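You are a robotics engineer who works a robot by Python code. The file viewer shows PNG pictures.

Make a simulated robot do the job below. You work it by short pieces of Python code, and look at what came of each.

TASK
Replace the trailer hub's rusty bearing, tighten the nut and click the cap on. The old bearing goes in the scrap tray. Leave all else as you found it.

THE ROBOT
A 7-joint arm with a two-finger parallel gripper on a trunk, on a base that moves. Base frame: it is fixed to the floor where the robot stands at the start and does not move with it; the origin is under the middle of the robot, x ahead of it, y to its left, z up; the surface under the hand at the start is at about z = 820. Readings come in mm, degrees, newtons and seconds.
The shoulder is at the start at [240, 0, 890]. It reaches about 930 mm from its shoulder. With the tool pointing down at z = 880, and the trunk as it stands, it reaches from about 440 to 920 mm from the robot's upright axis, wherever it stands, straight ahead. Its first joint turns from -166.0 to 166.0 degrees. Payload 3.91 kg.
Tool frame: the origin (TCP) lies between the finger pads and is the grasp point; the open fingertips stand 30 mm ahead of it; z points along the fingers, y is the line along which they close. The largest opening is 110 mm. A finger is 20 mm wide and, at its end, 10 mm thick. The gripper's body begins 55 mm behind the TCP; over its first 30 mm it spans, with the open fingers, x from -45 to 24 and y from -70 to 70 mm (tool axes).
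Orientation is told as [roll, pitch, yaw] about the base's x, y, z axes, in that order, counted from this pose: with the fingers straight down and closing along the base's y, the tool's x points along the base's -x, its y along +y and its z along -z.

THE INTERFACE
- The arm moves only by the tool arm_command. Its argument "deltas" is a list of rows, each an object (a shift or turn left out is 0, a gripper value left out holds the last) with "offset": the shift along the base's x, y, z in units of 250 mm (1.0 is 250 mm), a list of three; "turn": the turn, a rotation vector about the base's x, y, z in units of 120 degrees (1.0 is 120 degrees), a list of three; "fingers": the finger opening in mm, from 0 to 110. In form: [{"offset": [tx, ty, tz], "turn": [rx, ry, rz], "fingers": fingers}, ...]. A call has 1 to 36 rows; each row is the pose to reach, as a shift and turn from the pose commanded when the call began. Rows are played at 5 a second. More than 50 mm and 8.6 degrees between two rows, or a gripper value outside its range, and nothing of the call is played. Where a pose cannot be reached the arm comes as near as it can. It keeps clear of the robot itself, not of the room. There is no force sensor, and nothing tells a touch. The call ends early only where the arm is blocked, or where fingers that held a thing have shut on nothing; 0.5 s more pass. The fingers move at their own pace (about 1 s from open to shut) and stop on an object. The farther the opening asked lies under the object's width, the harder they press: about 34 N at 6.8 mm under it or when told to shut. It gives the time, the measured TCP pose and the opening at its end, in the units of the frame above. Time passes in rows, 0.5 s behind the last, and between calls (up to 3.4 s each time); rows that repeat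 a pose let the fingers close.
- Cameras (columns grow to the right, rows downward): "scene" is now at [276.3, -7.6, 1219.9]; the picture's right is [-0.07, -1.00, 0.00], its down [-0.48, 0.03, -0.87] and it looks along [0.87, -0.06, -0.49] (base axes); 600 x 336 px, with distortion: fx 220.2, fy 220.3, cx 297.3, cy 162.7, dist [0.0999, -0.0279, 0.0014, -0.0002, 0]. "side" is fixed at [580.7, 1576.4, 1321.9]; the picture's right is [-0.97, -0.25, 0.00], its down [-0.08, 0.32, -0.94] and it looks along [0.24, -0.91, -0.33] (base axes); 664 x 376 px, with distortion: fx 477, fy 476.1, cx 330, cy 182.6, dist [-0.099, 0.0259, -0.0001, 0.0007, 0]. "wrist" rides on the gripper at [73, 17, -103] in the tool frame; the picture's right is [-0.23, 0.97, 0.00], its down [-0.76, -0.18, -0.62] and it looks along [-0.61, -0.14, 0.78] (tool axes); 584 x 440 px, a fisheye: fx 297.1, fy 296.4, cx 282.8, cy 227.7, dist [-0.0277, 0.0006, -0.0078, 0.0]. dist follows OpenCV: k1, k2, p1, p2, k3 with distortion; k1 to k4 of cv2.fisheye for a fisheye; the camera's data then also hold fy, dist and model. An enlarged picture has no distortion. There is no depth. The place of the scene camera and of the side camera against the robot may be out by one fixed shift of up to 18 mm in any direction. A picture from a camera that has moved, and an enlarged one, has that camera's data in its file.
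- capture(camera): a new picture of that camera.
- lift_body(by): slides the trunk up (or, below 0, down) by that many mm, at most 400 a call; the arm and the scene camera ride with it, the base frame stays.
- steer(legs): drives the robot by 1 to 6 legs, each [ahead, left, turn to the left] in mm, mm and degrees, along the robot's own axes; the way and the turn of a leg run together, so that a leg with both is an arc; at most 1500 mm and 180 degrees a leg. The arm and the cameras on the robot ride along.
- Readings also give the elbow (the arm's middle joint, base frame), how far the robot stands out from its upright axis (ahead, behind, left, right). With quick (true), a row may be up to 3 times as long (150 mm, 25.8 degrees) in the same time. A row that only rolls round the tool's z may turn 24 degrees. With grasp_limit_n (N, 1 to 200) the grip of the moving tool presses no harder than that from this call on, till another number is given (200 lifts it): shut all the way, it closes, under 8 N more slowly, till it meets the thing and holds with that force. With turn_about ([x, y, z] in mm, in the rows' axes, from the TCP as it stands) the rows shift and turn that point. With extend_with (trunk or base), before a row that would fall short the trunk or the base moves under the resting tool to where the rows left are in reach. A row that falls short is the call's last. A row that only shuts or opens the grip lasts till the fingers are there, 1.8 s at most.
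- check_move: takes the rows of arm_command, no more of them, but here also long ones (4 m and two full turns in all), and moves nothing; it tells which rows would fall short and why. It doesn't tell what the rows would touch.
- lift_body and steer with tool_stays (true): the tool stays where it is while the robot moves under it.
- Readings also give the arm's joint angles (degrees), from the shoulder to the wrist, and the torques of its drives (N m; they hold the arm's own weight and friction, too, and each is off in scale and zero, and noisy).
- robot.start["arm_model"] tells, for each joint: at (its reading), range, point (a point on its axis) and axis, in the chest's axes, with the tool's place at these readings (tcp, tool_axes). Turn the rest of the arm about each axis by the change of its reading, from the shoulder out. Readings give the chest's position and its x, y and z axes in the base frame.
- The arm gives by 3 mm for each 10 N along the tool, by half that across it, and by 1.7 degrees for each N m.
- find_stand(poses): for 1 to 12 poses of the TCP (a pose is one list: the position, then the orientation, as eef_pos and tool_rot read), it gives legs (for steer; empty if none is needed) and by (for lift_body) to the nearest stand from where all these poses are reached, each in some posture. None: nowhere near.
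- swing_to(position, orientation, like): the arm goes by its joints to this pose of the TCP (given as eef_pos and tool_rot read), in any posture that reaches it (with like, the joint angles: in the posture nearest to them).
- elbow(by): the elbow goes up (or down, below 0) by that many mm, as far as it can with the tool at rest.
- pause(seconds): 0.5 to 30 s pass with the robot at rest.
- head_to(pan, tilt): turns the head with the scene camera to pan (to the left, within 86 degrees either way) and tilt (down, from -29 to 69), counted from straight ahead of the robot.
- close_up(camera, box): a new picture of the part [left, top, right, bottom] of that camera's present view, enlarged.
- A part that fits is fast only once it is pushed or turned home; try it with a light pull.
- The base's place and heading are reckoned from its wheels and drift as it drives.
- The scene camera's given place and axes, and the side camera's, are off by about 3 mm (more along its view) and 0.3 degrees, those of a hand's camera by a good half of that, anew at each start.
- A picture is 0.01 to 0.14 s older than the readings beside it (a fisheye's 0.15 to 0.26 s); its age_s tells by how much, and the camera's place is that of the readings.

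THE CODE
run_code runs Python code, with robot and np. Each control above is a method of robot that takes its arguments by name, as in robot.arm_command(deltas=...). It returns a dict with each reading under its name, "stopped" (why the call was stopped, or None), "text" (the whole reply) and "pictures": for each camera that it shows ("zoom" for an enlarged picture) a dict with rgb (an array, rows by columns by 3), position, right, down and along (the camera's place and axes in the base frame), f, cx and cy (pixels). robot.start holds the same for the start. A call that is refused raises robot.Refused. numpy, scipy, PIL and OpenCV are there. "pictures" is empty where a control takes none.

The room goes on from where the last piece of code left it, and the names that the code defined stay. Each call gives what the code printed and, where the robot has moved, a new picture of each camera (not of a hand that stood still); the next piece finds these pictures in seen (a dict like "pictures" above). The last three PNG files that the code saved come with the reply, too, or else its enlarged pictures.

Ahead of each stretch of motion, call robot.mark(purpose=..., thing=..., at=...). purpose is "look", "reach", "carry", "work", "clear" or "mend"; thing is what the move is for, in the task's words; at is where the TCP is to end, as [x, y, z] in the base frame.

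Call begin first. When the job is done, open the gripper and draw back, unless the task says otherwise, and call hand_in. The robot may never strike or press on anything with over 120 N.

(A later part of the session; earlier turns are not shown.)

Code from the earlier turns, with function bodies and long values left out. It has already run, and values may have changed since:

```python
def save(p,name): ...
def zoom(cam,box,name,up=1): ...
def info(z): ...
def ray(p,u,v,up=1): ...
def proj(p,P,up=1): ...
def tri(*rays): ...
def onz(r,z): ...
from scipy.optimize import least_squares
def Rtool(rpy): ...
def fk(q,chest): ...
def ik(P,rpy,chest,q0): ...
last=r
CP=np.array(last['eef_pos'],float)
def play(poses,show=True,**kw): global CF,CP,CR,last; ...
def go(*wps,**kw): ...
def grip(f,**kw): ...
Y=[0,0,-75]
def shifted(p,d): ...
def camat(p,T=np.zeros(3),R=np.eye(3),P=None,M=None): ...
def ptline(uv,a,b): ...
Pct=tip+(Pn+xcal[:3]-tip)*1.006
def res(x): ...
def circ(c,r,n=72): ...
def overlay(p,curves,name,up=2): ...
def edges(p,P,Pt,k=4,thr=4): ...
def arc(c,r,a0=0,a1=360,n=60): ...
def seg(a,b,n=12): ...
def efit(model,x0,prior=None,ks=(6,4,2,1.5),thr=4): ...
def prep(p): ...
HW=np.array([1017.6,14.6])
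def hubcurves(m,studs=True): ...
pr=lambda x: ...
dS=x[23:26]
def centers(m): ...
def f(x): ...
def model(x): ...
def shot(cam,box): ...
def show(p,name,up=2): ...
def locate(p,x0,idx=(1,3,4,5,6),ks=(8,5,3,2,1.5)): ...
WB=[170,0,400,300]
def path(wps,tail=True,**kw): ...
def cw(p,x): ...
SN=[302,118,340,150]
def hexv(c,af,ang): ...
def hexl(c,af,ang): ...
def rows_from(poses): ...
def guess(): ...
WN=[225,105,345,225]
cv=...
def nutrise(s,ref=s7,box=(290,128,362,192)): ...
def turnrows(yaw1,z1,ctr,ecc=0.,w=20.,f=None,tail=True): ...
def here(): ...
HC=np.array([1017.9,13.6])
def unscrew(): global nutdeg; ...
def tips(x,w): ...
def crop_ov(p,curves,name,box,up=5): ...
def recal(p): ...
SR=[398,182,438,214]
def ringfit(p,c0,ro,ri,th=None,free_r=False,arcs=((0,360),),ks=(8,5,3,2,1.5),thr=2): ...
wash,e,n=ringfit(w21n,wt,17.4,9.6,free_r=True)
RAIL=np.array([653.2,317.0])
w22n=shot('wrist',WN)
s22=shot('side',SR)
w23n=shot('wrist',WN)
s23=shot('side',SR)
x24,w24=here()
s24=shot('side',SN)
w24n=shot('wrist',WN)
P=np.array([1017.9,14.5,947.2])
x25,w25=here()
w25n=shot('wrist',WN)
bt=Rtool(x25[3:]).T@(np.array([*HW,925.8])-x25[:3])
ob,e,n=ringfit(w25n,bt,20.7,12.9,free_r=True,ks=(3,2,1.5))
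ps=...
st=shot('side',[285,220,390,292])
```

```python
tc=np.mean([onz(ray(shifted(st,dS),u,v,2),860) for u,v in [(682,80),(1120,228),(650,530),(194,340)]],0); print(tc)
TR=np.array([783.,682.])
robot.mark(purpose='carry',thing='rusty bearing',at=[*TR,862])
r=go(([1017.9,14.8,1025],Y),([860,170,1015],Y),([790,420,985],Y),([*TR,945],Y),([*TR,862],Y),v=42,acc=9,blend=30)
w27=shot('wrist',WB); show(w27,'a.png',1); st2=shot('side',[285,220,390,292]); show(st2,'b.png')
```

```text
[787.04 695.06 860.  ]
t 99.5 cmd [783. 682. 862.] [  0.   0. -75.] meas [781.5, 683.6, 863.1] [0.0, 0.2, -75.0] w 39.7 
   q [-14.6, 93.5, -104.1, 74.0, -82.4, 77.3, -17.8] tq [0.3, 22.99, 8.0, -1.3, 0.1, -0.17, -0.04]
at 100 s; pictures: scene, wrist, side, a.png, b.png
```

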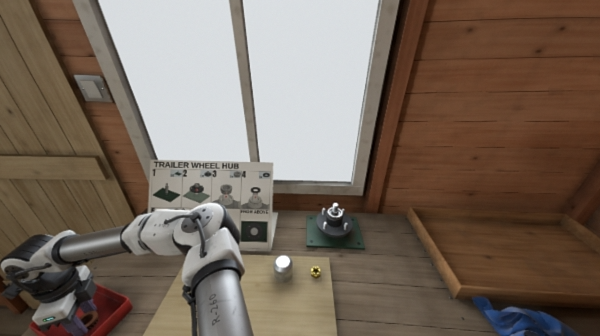

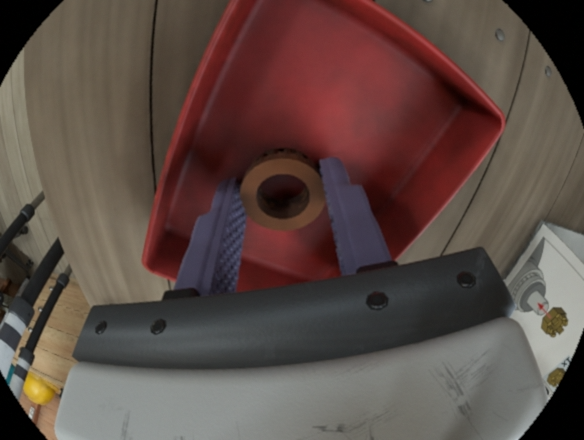

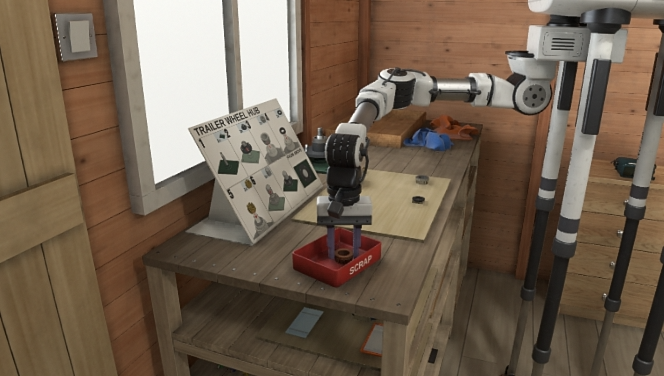

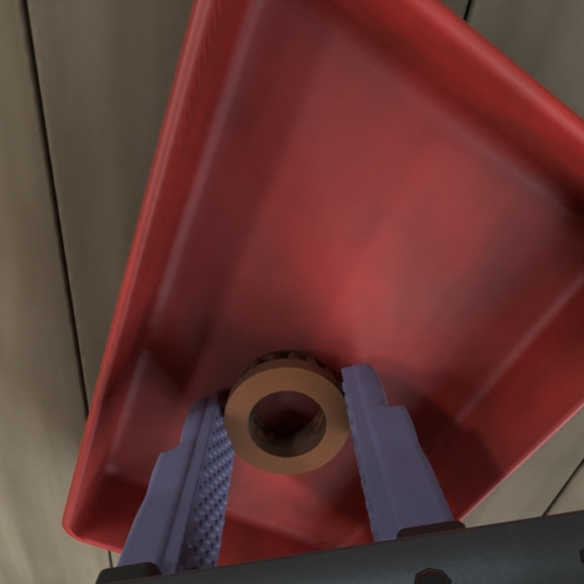

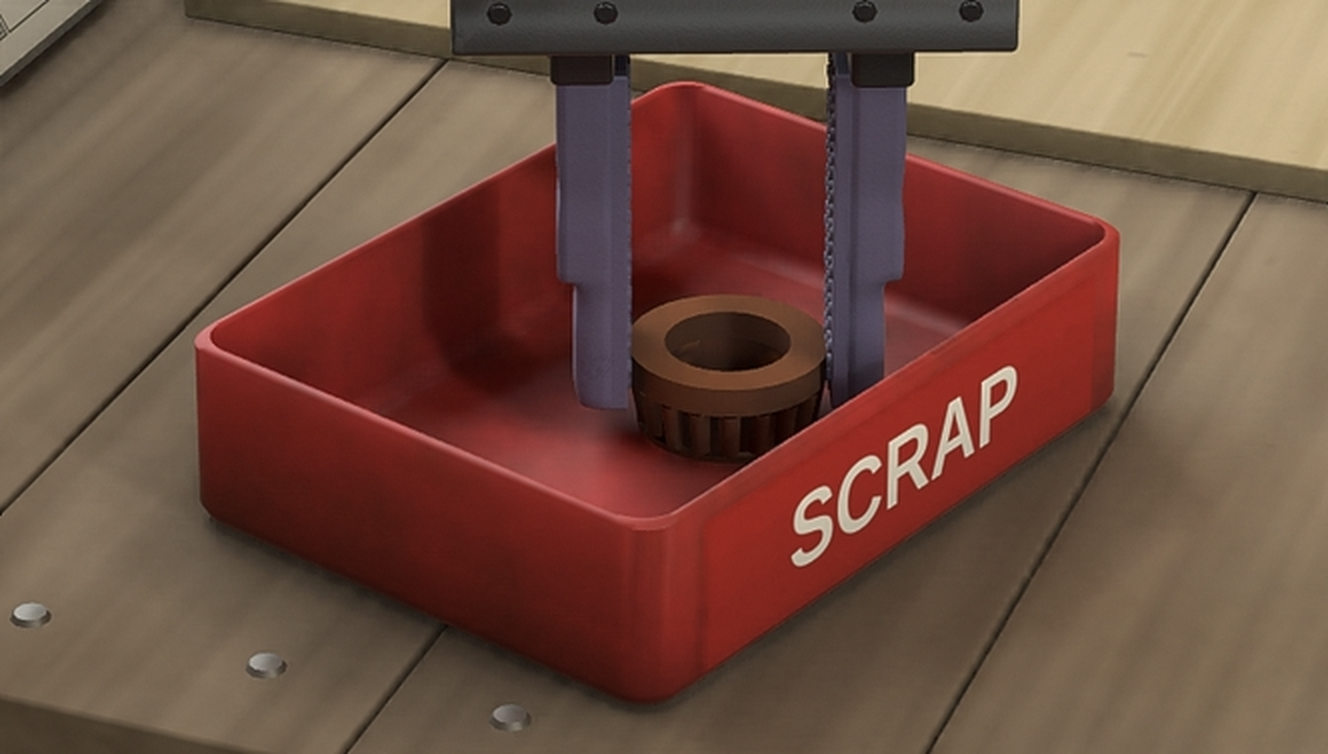

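```python
robot.mark(purpose='clear',thing='rusty bearing',at=[*TR,930])
r=grip(56); w28n=shot('wrist',WN); print(ringfit(w28n,ob[:3],20.72,12.99))
NB=np.array([654.,155.5])
ps=path([([*TR,945],Y),([720,400,935],Y),([670,215,900],Y),([*NB,896],Y),([*NB,884],Y)],v=42,acc=9,blend=25)
print(len(ps),robot.check_move(deltas=rows_from(ps+[(np.r_[NB,867],np.array(Y,float),None)]))['text'])
```

```text
t 100.3 cmd [783. 682. 862.] [  0.   0. -75.] meas [781.6, 683.5, 863.1] [0.0, 0.2, -75.0] w 56.0 
   q [-14.6, 93.5, -104.1, 73.9, -82.4, 77.3, -17.8] tq [-0.21, 22.63, 7.82, -1.29, 0.06, -0.12, 0.0]
(array([-1.33, -0.1 , 20.21, 20.72, 12.99]), 0.16937247183805193, [32, 60])
21 would fall short: row 18 (row 18: joint 4 at its end (1 is at the shoulder); short by 12.0 mm and 0.0 degrees; another posture of the arm reaches the last pose; with extend_with the robot looks for a place from which the rows are in reach)
at 100 s; pictures: scene, wrist, side, 172_zoom.png
```

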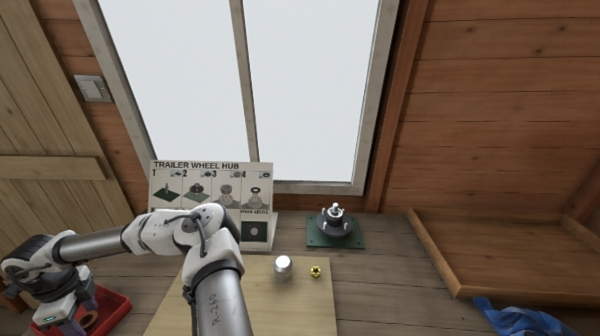

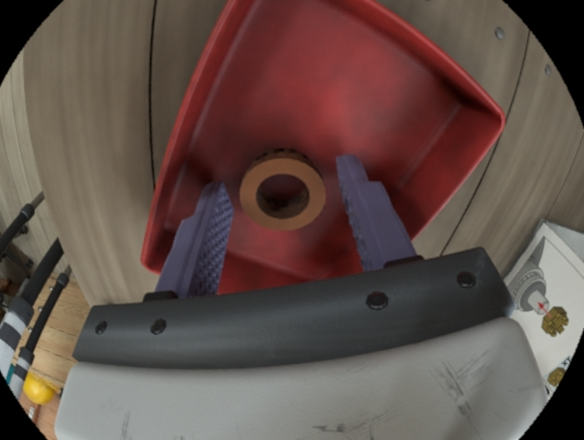

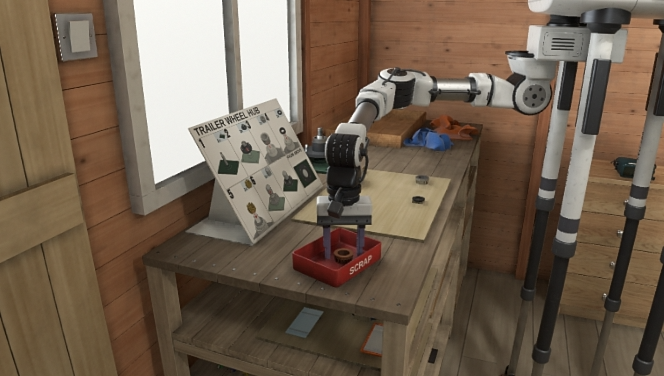

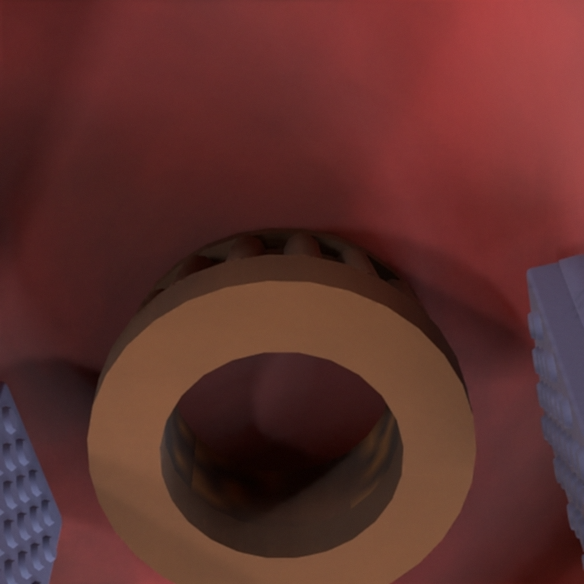

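```python
for j4 in (140,143,144,145,146,147):
    q=np.array([47,98,-105,j4,-97,74,-8.]); pts=fk(q,np.zeros(3))[2]; print(j4,np.linalg.norm(pts[5]-pts[1]))
ch=np.array(last['chest position']); print(ch,last['trunk travel left (down, up)'])
for dz in (0,38):
    for P in ([654,155.5,867],[654,155.5,884],[654,155.5,896],[653,317,866],[653,317,920]):
        print(dz,P,np.linalg.norm(np.array(P)+[0,0,205]-(ch+[100,0,dz])))
for z in (867,880):
    print(robot.check_move(deltas=rows_from([(np.r_[TR,945],np.array(Y,float),None),(np.r_[700,160,z],np.array(Y,float),None),(np.r_[NB,z],np.array(Y,float),None)]))['text'])
print(robot.find_stand(poses=[[*NB,867,*Y],[*NB,895,*Y],[1018,14,946,*Y],[1018,14,1025,*Y],[653,317,866,*Y]])['text'])
```

```text
140 312.54029840297216
143 295.3572857379129
144 289.584046322961
145 283.7887539700616
146 277.97185001368666
147 272.1337774341629
[ 289.5  212.3 1127.5] [-643.0, 39.0]
0 [654, 155.5, 867] 276.16433513399227
0 [654, 155.5, 884] 273.25581421078675
0 [654, 155.5, 896] 271.8248333026252
0 [653, 317, 866] 289.1134552385966
0 [653, 317, 920] 283.5499779580312
38 [654, 155.5, 867] 286.231968864416
38 [654, 155.5, 884] 281.13829337178527
38 [654, 155.5, 896] 278.11281883437164
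38 [653, 317, 866] 298.87219676644395
38 [653, 317, 920] 286.4168116574165
every row is in reach
every row is in reach
legs: [[0.0, -150.0, 0.0]]
by: 0.0
at 100 s; pictures: scene, wrist, side
```

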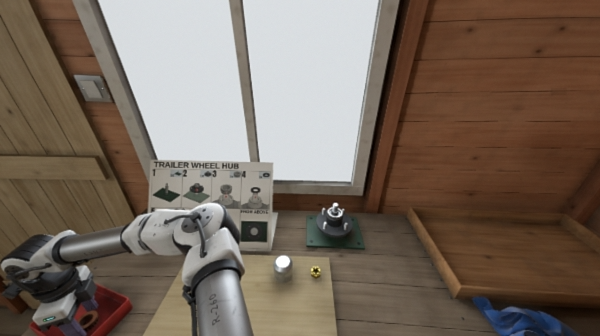

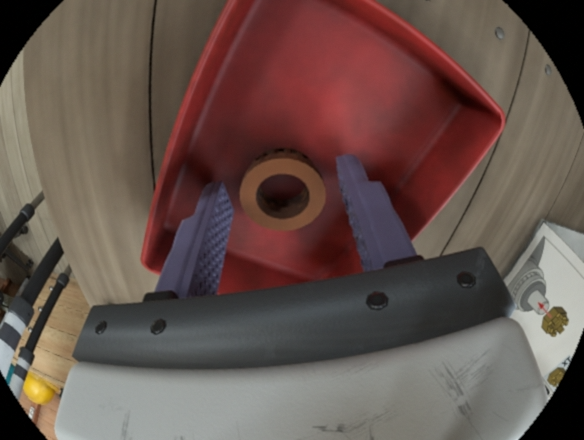

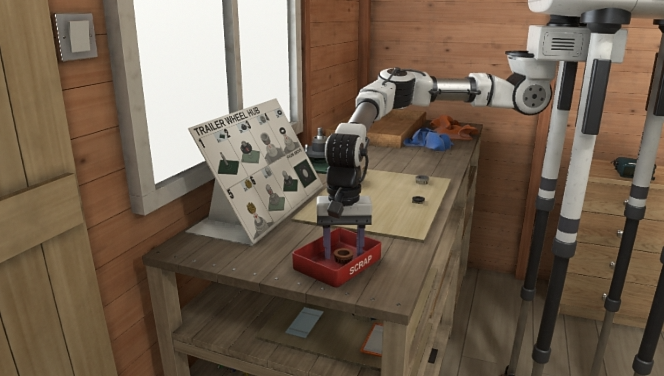

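```python
robot.mark(purpose='reach',thing='new bearing',at=[*NB,867])
z0=last['chest position'][2]
r=robot.lift_body(by=35); last=r; print(r['text'])
CP=CP+[0,0,35]
ps=path([([*TR,945],Y),([735,400,935],Y),([690,200,910],Y),([658,157,900],Y),([*NB,882],Y)],v=42,acc=9,blend=25,f=60)
t=robot.check_move(deltas=rows_from(ps+[(np.r_[NB,867],np.array(Y,float),None)]))['text']; print(len(ps),t)
if t.startswith('every'):
    r=play(ps); w29n=shot('wrist',WN); show(w29n,'a.png'); SBR=[402,164,442,196]; s29=shot('side',SBR); show(s29,'b.png')
```

```text
clock: 101.4
eef_pos: [781.7, 684.3, 897.1]
tool_rot: [0.0, 0.2, -75.0]
width: 56.0
joint angles: [-14.6, 93.4, -103.9, 73.9, -82.6, 77.6, -17.9]
joint torques: [0.15, 23.17, 7.88, -1.22, 0.12, 0.04, -0.03]
elbow: [729.1, 333.3, 1171.4]
trunk travel left (down, up): [-678.0, 4.0]
robot x, y, heading: [148.4, 210.5, -0.2]
stands out: [691.0, 340.0, 576.0, 340.0]
chest position: [288.8, 210.5, 1161.9]
chest axes: [[1.0, -0.0043, -0.0001], [0.0043, 1.0, 0.0], [0.0001, 0.0, 1.0]]
head pan, tilt: [-4.1, 29.0]
20 every row is in reach
t 105.7 cmd [654.  155.5 882. ] [  0.   0. -75.] meas [651.2, 157.8, 883.6] [0.0, 0.2, -75.0] w 59.9 
   q [77.7, 106.2, -112.4, 145.7, -99.1, 64.1, -38.3] tq [-0.92, 12.57, 5.66, 0.63, 0.05, -0.02, 0.09]
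at 106 s; pictures: scene, wrist, side, a.png, b.png
```

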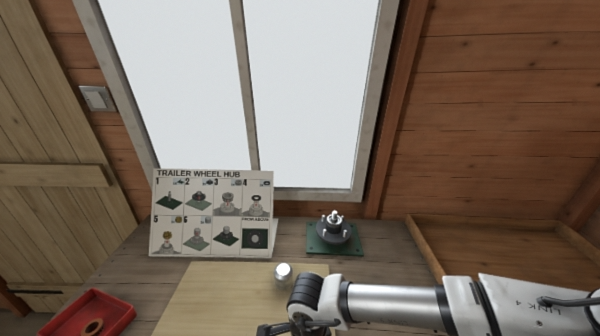

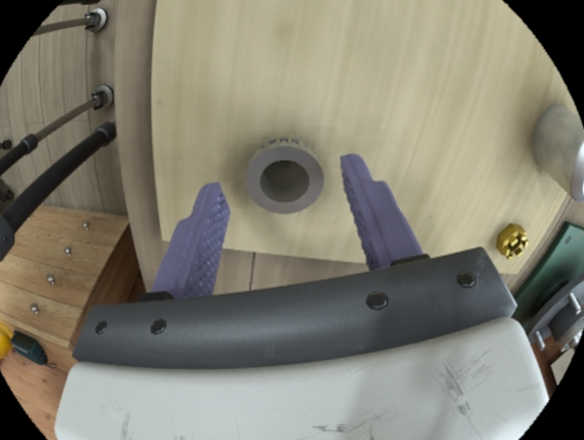

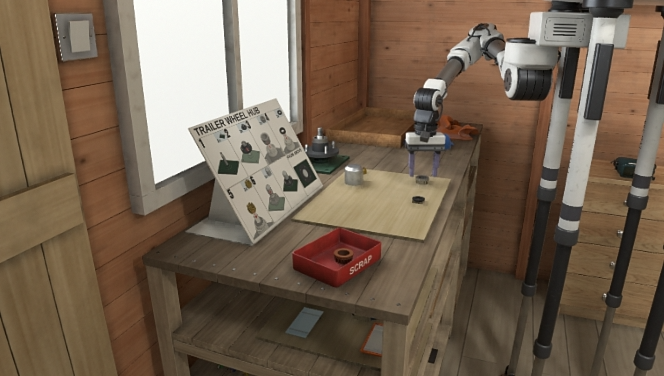

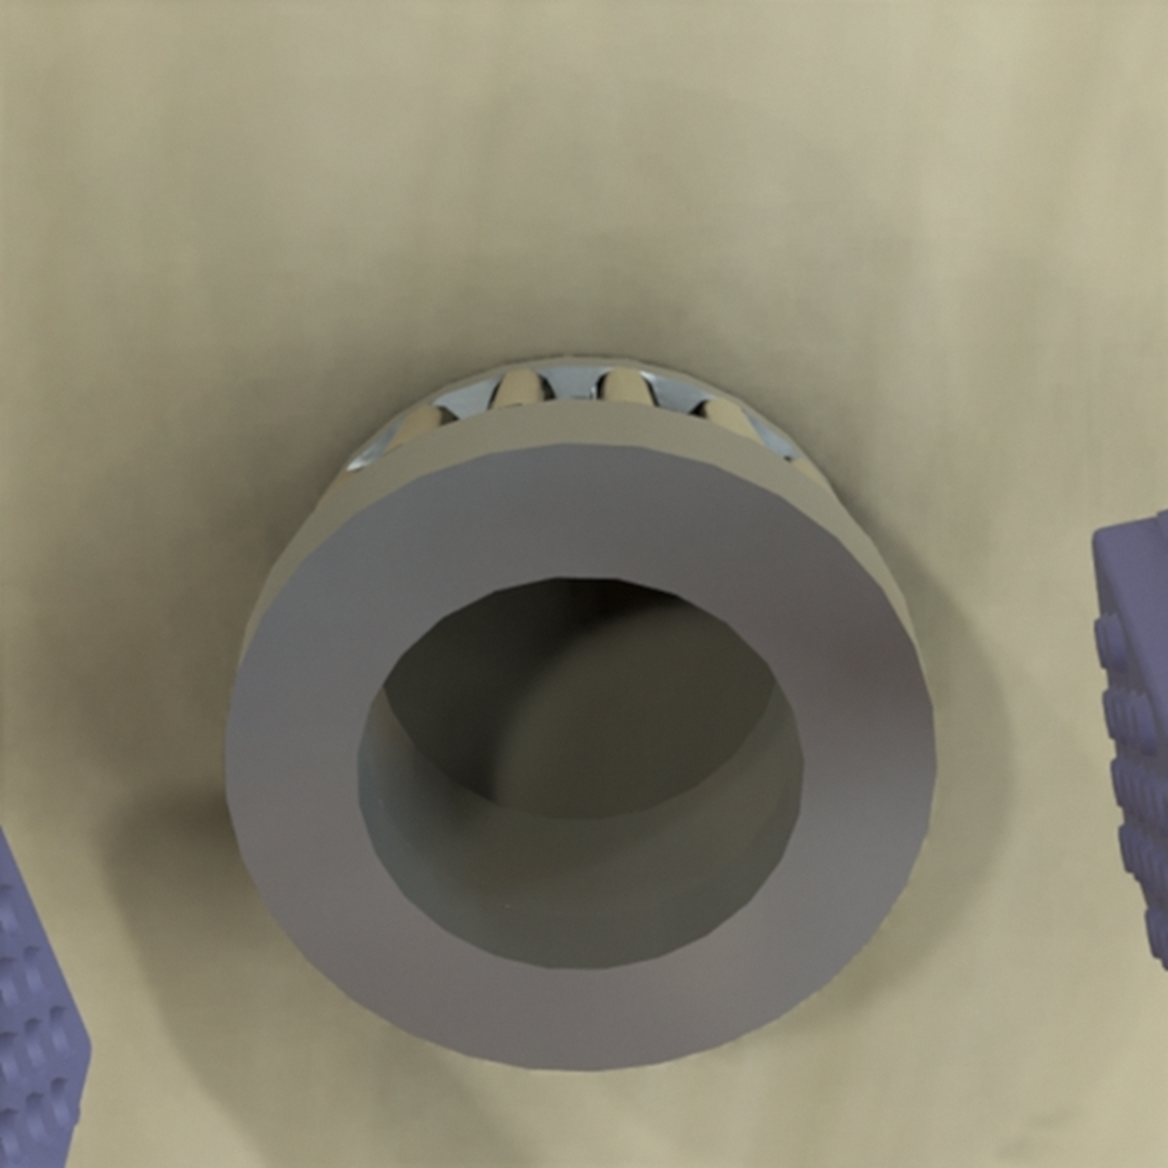

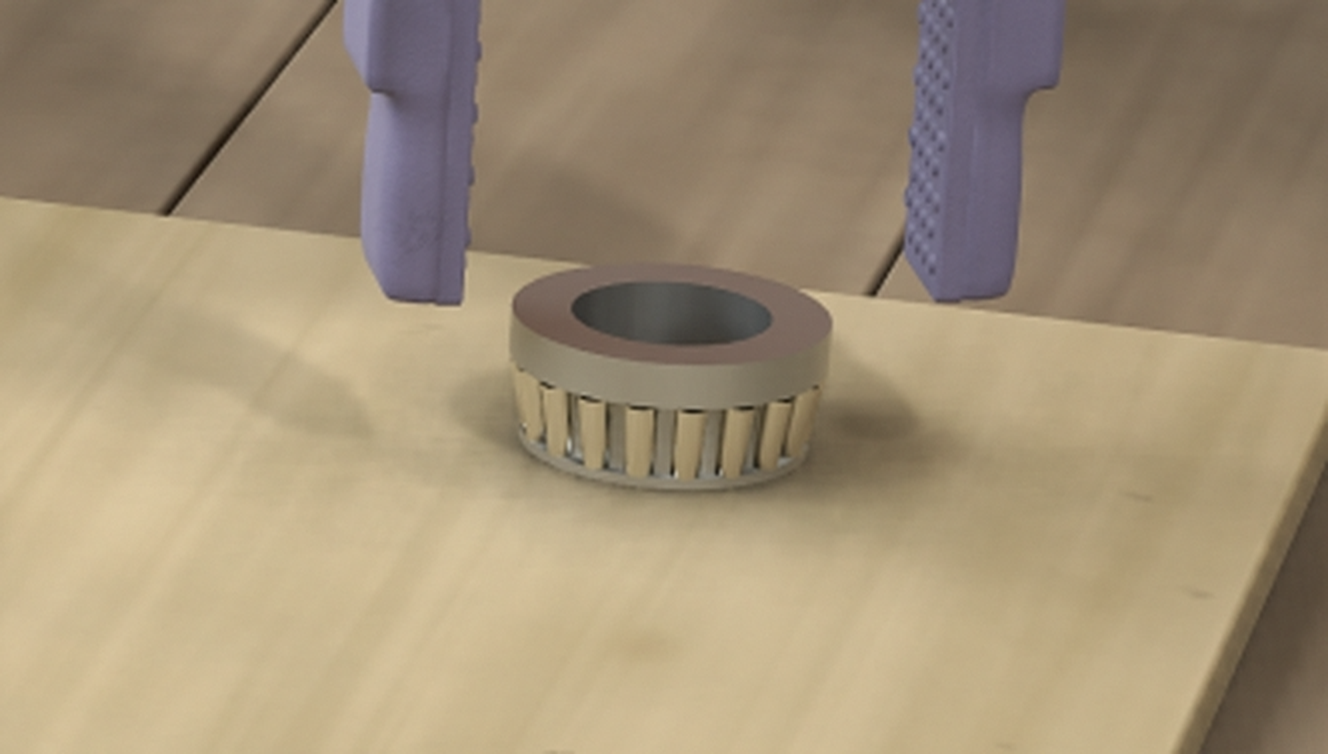

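```python
def ringinit(p,pts,r):
    A=camat(p); P=np.array([onz(ray(A,u,v,2),30) for u,v in pts])
    s=least_squares(lambda x:np.linalg.norm(P[:,:2]-x[:2],axis=1)-x[2],[0,0,r]).x
    return Pct+(np.r_[s[:2],30]-Pct)*r/s[2]
c0=ringinit(w29n,[(225,760),(936,750),(585,443),(585,1071)],20.72); print(c0)
nb,e,n=ringfit(w29n,c0,20.72,12.99,ks=(3,2,1.5)); print(nb,e,n, Rtool(Y)@nb[:3])
```

```text
[-2.21  0.76 36.12]
[-2.16  0.74 36.06 20.72 12.99] 0.15346085452521213 [39, 60] [  1.27  -1.9  -36.06]
at 106 s; pictures: none, as the robot has not moved
```

```python
NB=np.array([655.2,153.7])
ps=path([([*NB,868.4],Y)],v=8,acc=4); ps.append((ps[-1][0],ps[-1][1],0))
r=play(ps); w30n=shot('wrist',WN); nb,e,n=ringfit(w30n,[0,0,21.8],20.72,12.99,ks=(14,8,5,3,2,1.5)); print(nb,e,n)
overlay(camat(w30n),[circ(nb[:3],20.72),circ(nb[:3],12.99)],'a.png'); s30=shot('side',SBR); show(s30,'b.png',1)
```

```text
t 107.6 cmd [655.2 153.7 868.4] [  0.   0. -75.] meas [654.6, 155.5, 869.1] [-0.1, 0.2, -75.0] w 39.8 
   q [76.9, 104.9, -114.7, 144.7, -101.4, 63.7, -38.0] tq [-0.31, 12.65, 5.48, 1.1, 0.01, -0.12, 0.02]
[-0.59 -0.04 21.81 20.72 12.99] 0.16454723438665603 [26, 58]
at 108 s; pictures: scene, wrist, side, a.png, b.png
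```

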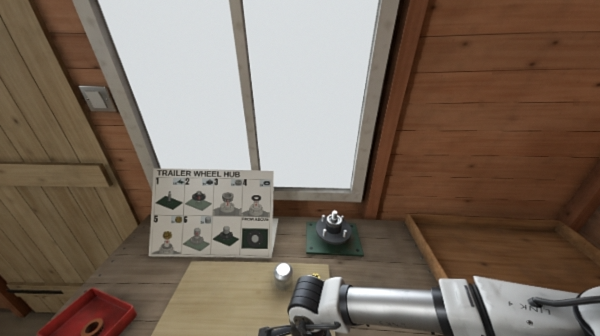

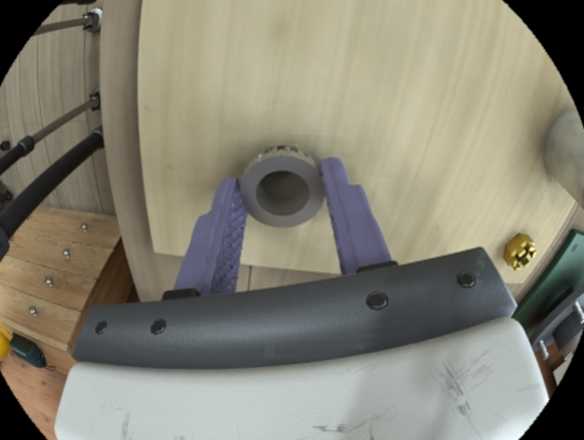

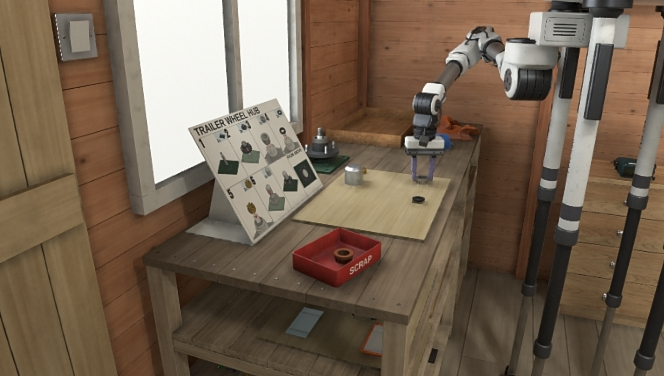

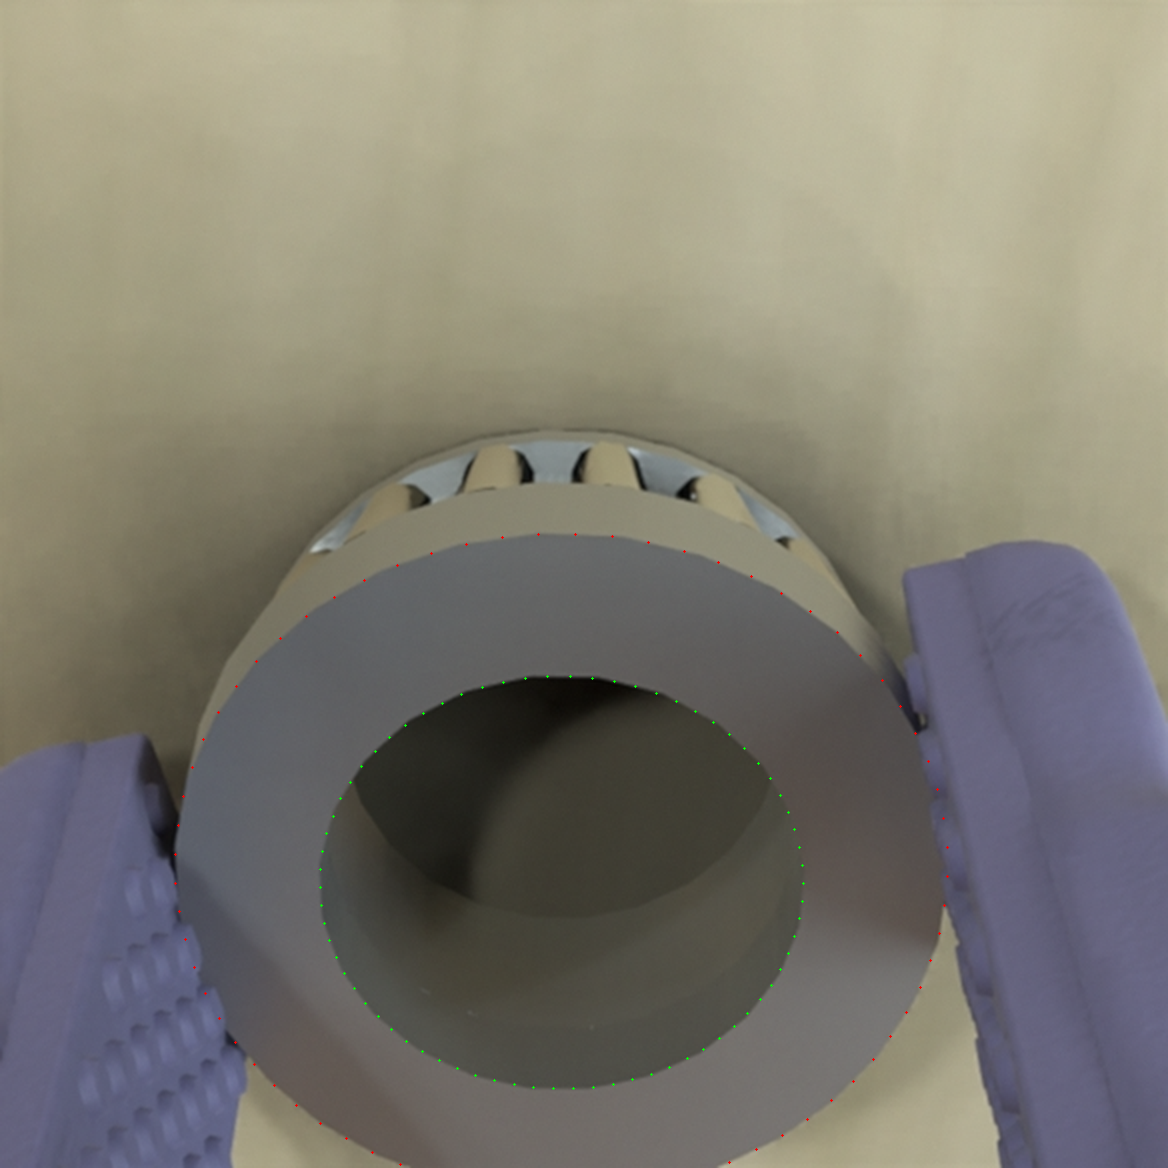

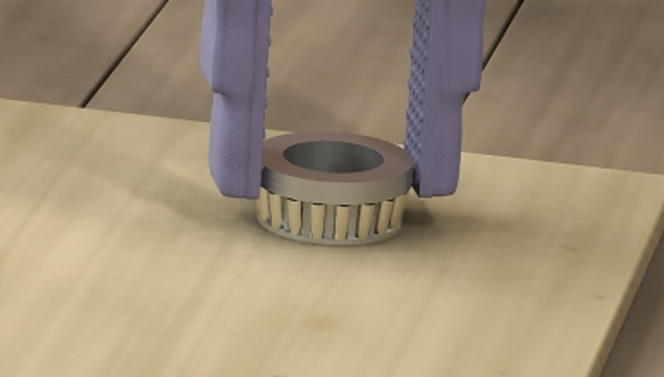

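```python
HB=np.array([1018.2,14.2])
robot.mark(purpose='carry',thing='new bearing',at=[*HB,947.6])
ps=path([([657,153.5,895],Y),([800,100,985],Y),([960,38,1035],Y),([*HB,1035],Y),([*HB,974],Y)],v=38,acc=7,blend=22)
t=robot.check_move(deltas=rows_from(ps))['text']; print(len(ps),t)
if t.startswith('every'):
    r=play(ps); x31,w31=here(); w31n=shot('wrist',WN); nb,e,n=ringfit(w31n,nb[:3],20.72,12.99,ks=(4,3,2,1.5)); print(nb,e,n, x31[:3]+Rtool(x31[3:])@nb[:3])
    overlay(cw(w31n,x31),cv[4:],'a.png'); s31=shot('side',SN); show(s31,'b.png')
```

```text
20 every row is in reach
t 111.8 cmd [1018.2   14.2  974. ] [  0.   0. -75.] meas [1016.7, 16.6, 975.1] [-0.1, 0.2, -75.0] w 39.8 
   q [46.5, 97.9, -100.8, 60.3, -77.5, 84.9, -92.7] tq [-0.3, 24.48, 7.18, -2.65, 0.08, -0.12, -0.01]
   vis [1016.06   15.63  976.13   -0.19    0.06  -75.21] 0.11 [14, 24, 15, 24, 90, 18, 17, 4, 6]
[-0.59 -0.04 21.77 20.72 12.99] 0.15981837239558713 [27, 60] [1016.1    15.05  954.36]
at 112 s; pictures: scene, wrist, side, a.png, b.png
```

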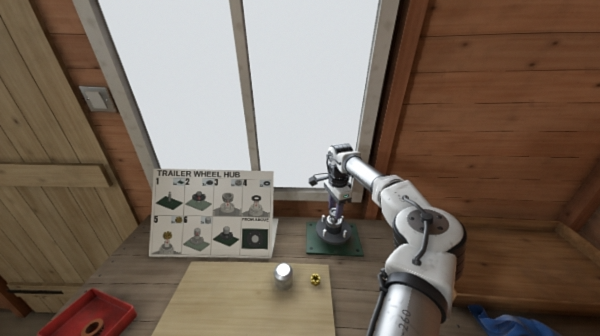

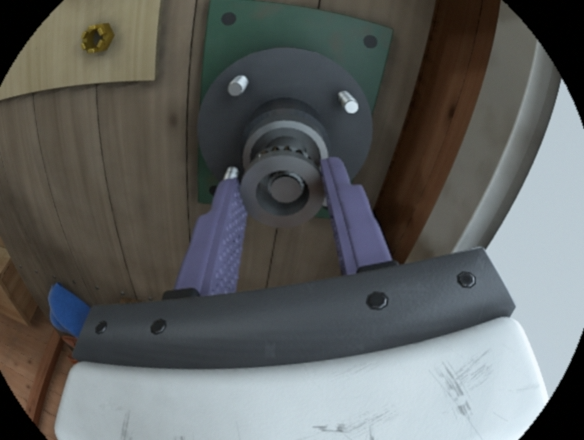

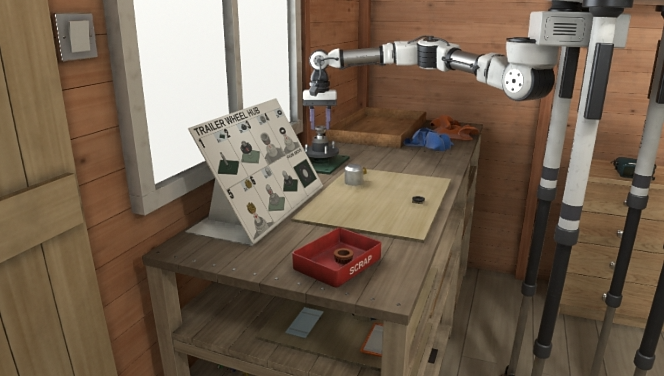

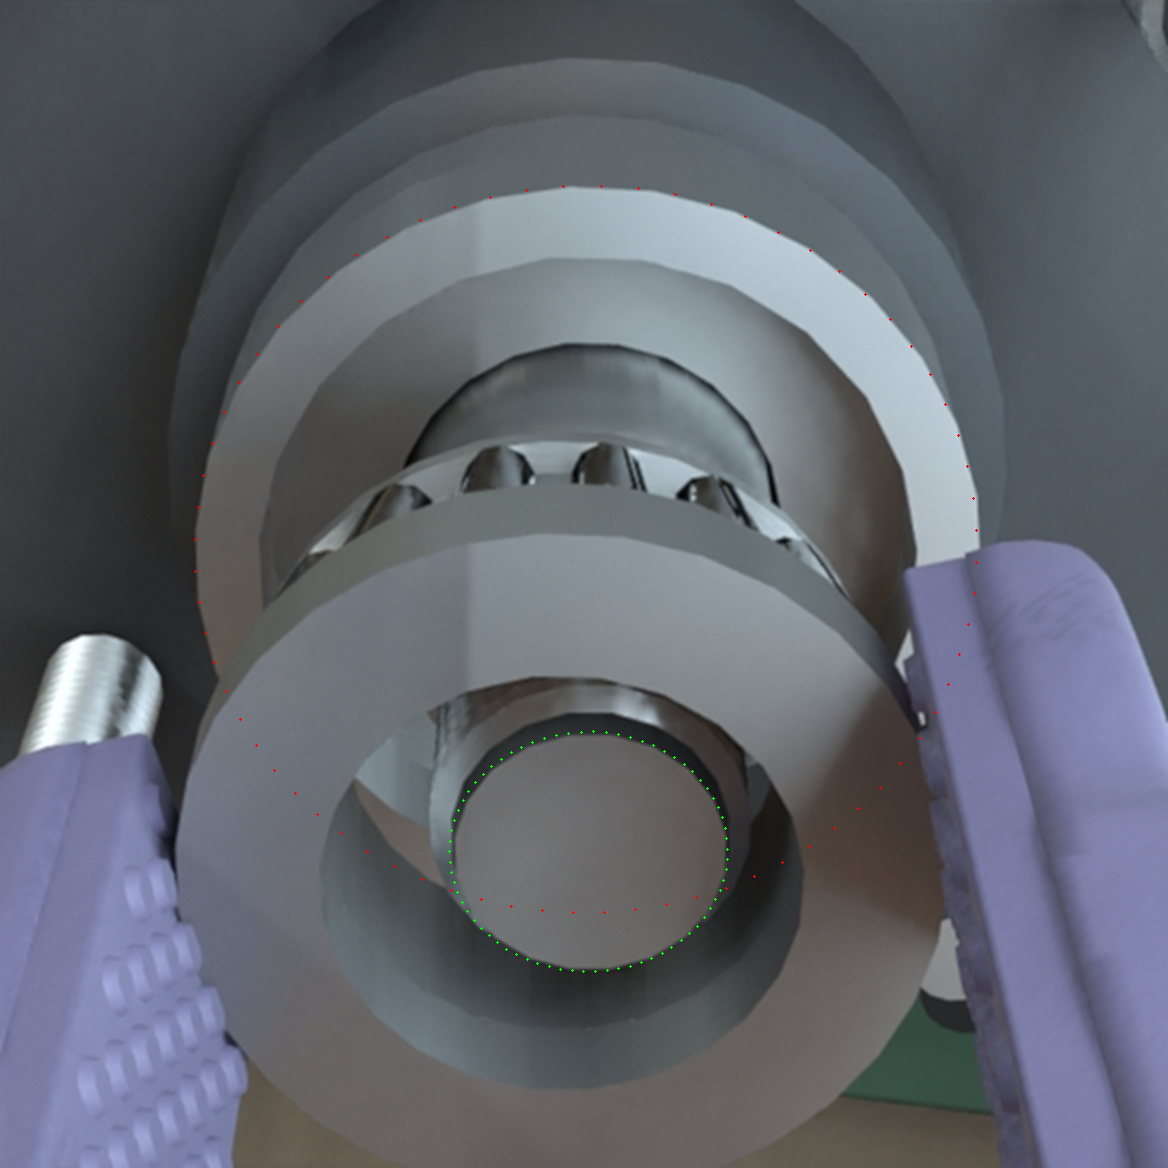

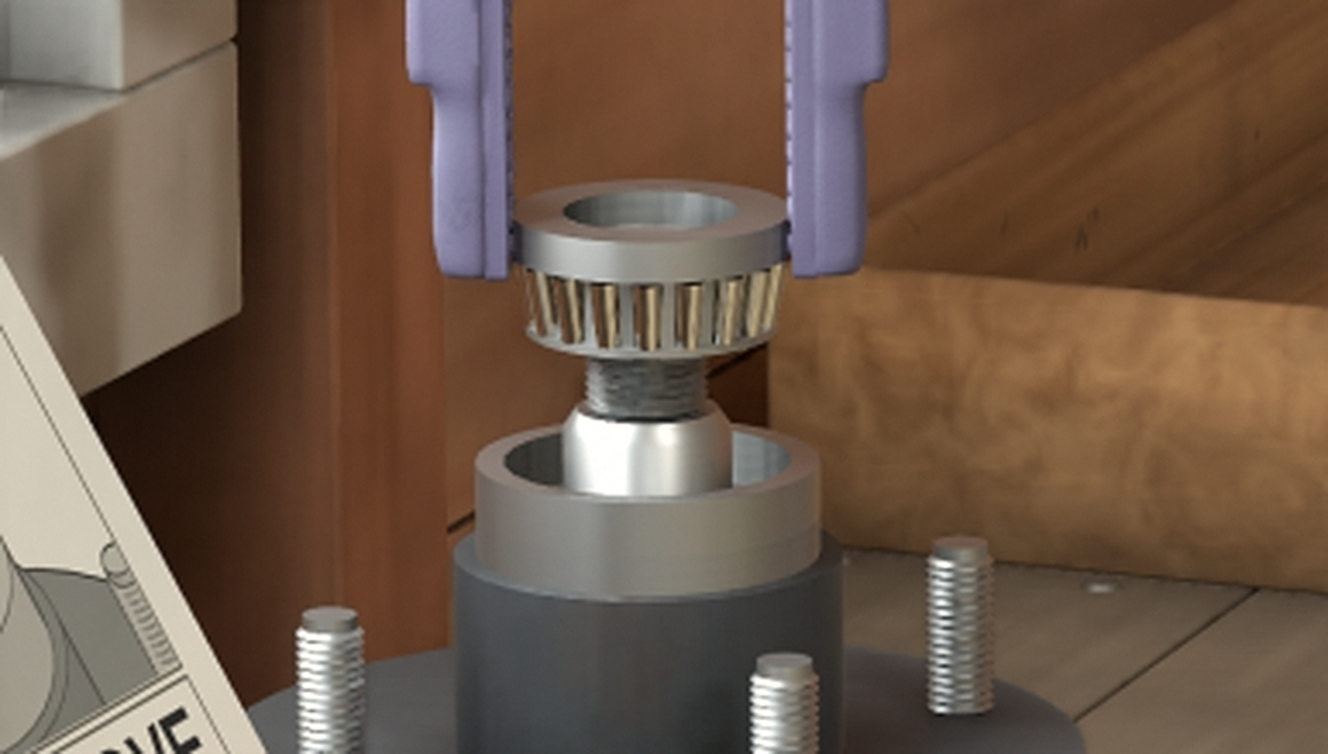

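```python
HB=np.array([1019.0,13.8])
robot.mark(purpose='work',thing='new bearing',at=[*HB,947.6])
r=go(([*HB,968],Y),([*HB,944],Y),v=5,acc=3,blend=3)
x32,w32=here(); w32n=shot('wrist',WN); nb,e,n=ringfit(w32n,nb[:3],20.72,12.99,ks=(6,4,3,2,1.5)); print(nb,e,n, x32[:3]+Rtool(x32[3:])@nb[:3])
s32=shot('side',SN); crop_ov(shifted(s32,dS),[circ([*HW,925.8],20.7)],'a.png',(170,100,480,280),4)
```

```text
t 113.7 cmd [1019.    13.8  944. ] [  0.   0. -75.] meas [1017.7, 15.5, 947.9] [-0.1, 0.2, -75.0] w 39.8 
   q [46.1, 95.7, -102.0, 59.7, -78.8, 82.9, -92.8] tq [-0.13, 20.22, 5.41, -1.64, -0.15, -0.51, 0.06]
   vis [1018.1    15.12  947.75   -0.12    0.01  -75.22] 0.13 [19, 24, 11, 24, 86, 15, 18, 2, 10]
[-0.69 -0.05 21.95 20.72 12.99] 0.18240592919457488 [25, 47] [1018.19   14.43  925.79]
at 114 s; pictures: scene, wrist, side, a.png
```

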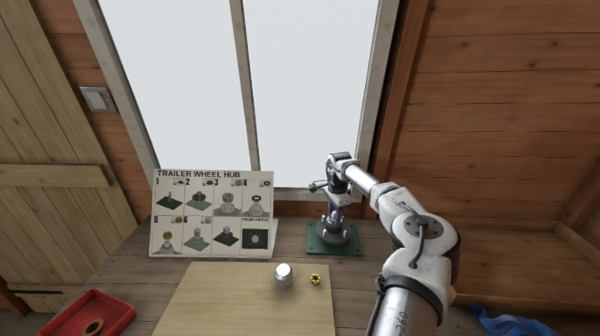

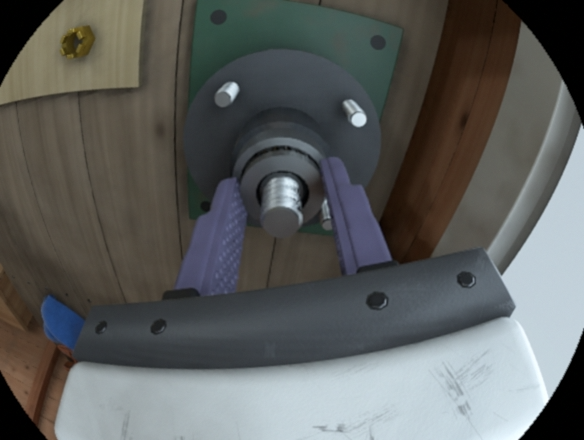

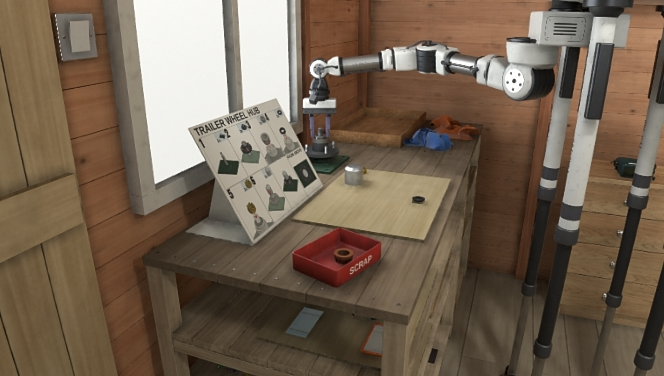

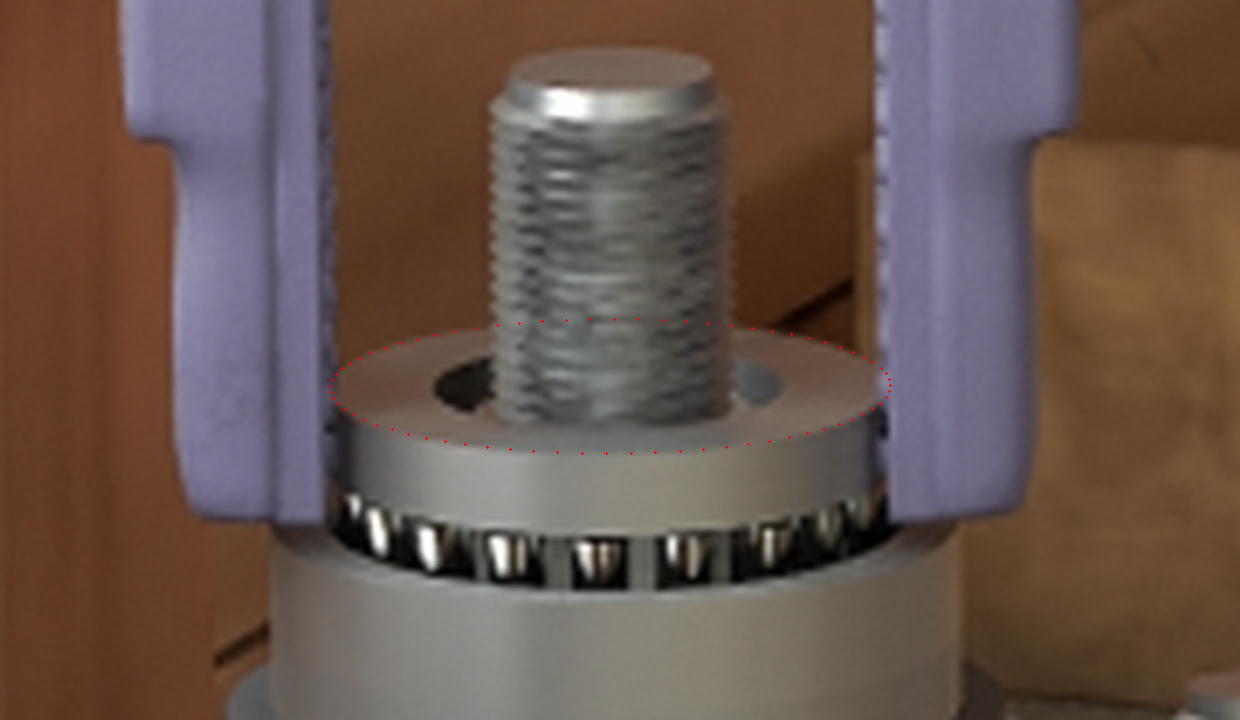

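```python
robot.mark(purpose='clear',thing='new bearing',at=[*HB,1000])
P=np.array([1018.6,13.8,946.3]); Ya=np.array(Y,float)
r=play([(P,Ya,None),(P,Ya,52)])
x33,w33=here(); w33n=shot('wrist',WN); nb,e,n=ringfit(w33n,nb[:3],20.72,12.99,ks=(6,4,3,2,1.5)); print(nb,e,n, x33[:3]+Rtool(x33[3:])@nb[:3])
robot.mark(purpose='reach',thing='washer',at=[*RAIL,866])
r=go(([1018.6,14.2,1015],Y),([840,160,1000],Y),([*RAIL,930],Y),([*RAIL,875],Y),v=40,acc=9,blend=25)
w34n=shot('wrist',WN); wa,e,n=ringfit(w34n,[0,0.5,36],17.51,9.55,ks=(20,12,8,5,3,2,1.5)); print(wa,e,n)
overlay(camat(w34n),[circ(wa[:3],17.51),circ(wa[:3],9.55)],'a.png'); s34=shot('side',SN); show(s34,'b.png',1)
```

```text
t 114.8 cmd [1018.6   13.8  946.3] [  0.   0. -75.] meas [1018.3, 14.7, 946.3] [-0.1, 0.2, -75.0] w 51.9 
   q [46.2, 95.7, -102.0, 59.8, -78.8, 82.8, -92.9] tq [-0.31, 24.74, 6.98, -2.04, 0.06, -0.07, -0.02]
   vis [1018.03   13.77  946.69   -0.16    0.03  -75.27] 0.15 [4, 24, 9, 24, 88, 16, 18, 8, 16]
[ 0.5   0.38 20.87 20.72 12.99] 0.16738792610679248 [29, 44] [1018.2    14.35  925.82]
t 119.2 cmd [653.2 317.  875. ] [  0.   0. -75.] meas [651.8, 319.2, 874.8] [-0.1, 0.2, -75.0] w 51.9 
   q [43.7, 102.3, -112.1, 142.7, -100.0, 66.7, -6.5] tq [0.53, 13.51, 5.91, 1.53, 0.17, -0.15, -0.09]
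[-0.93  0.16 35.58 17.51  9.55] 0.15199880916514028 [40, 59]
at 119 s; pictures: scene, wrist, side, a.png, b.png
```

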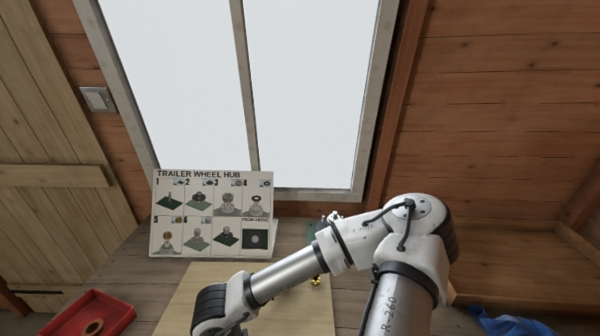

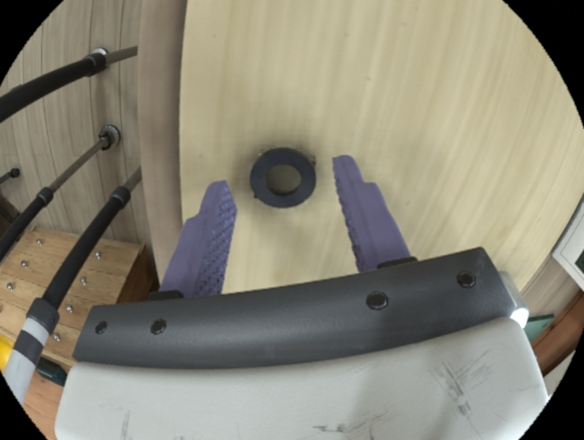

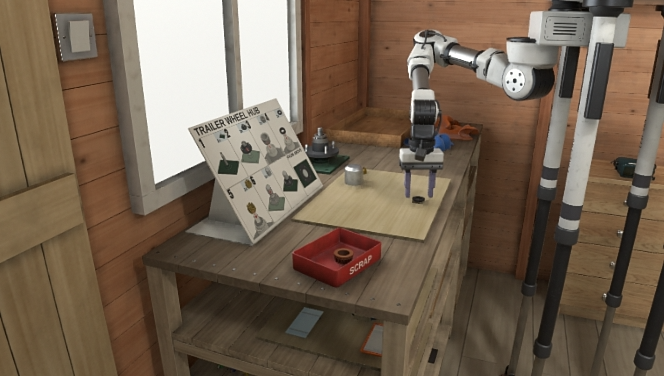

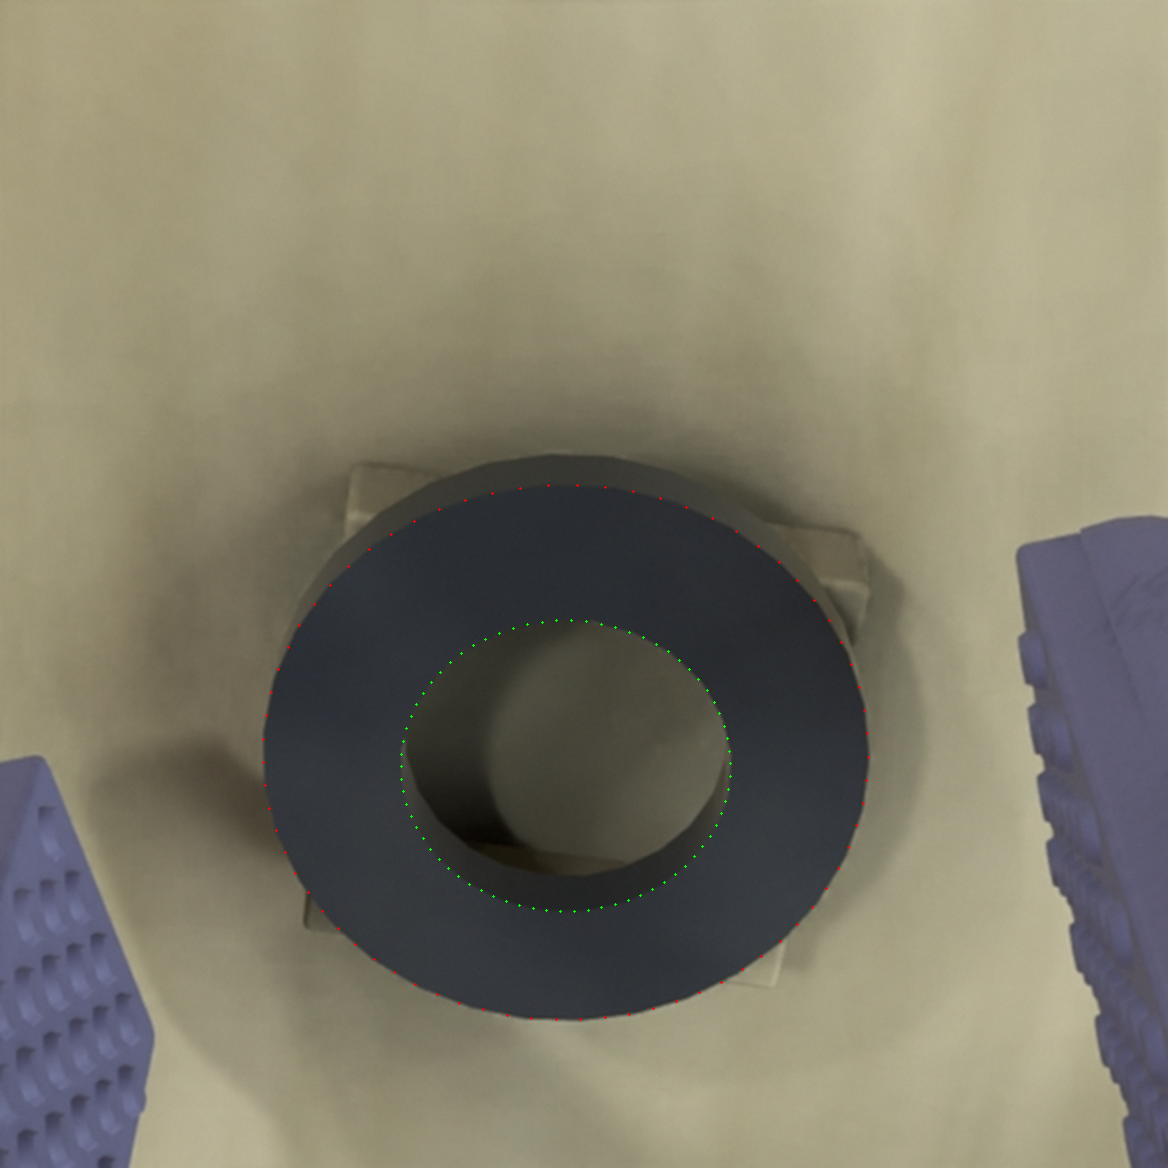

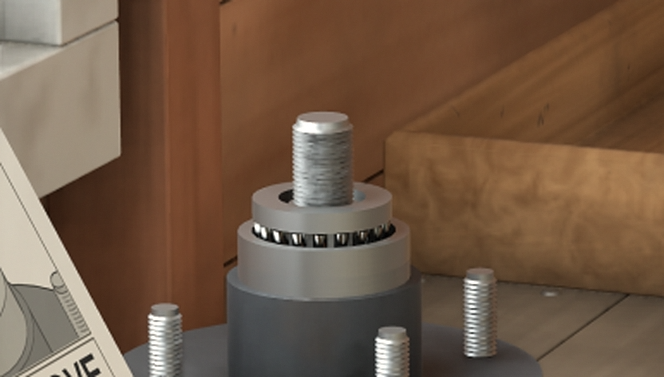

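```python
RAIL=np.array([653.5,316.3])
ps=path([([*RAIL,866.1],Y)],v=6,acc=4); ps.append((ps[-1][0],ps[-1][1],0))
r=play(ps); w35n=shot('wrist',WN); wa,e,n=ringfit(w35n,[0,0,26.4],17.51,9.55,ks=(12,8,5,3,2,1.5)); print(wa,e,n)
overlay(camat(w35n),[circ(wa[:3],17.51),circ(wa[:3],9.55)],'a.png',1); s35=shot('side',SR); show(s35,'b.png',1)
```

```text
t 121.0 cmd [653.5 316.3 866.1] [  0.   0. -75.] meas [652.0, 318.4, 865.5] [-0.2, 0.1, -75.9] w 37.5 
   q [43.3, 101.3, -113.8, 142.3, -102.0, 66.4, -5.2] tq [-0.58, 12.68, 6.07, 1.77, -0.26, 0.02, -0.51]
[ 0.13 -0.11 25.53 17.51  9.55] 0.17179263164793254 [40, 59]
at 121 s; pictures: scene, wrist, side, a.png, b.png
```

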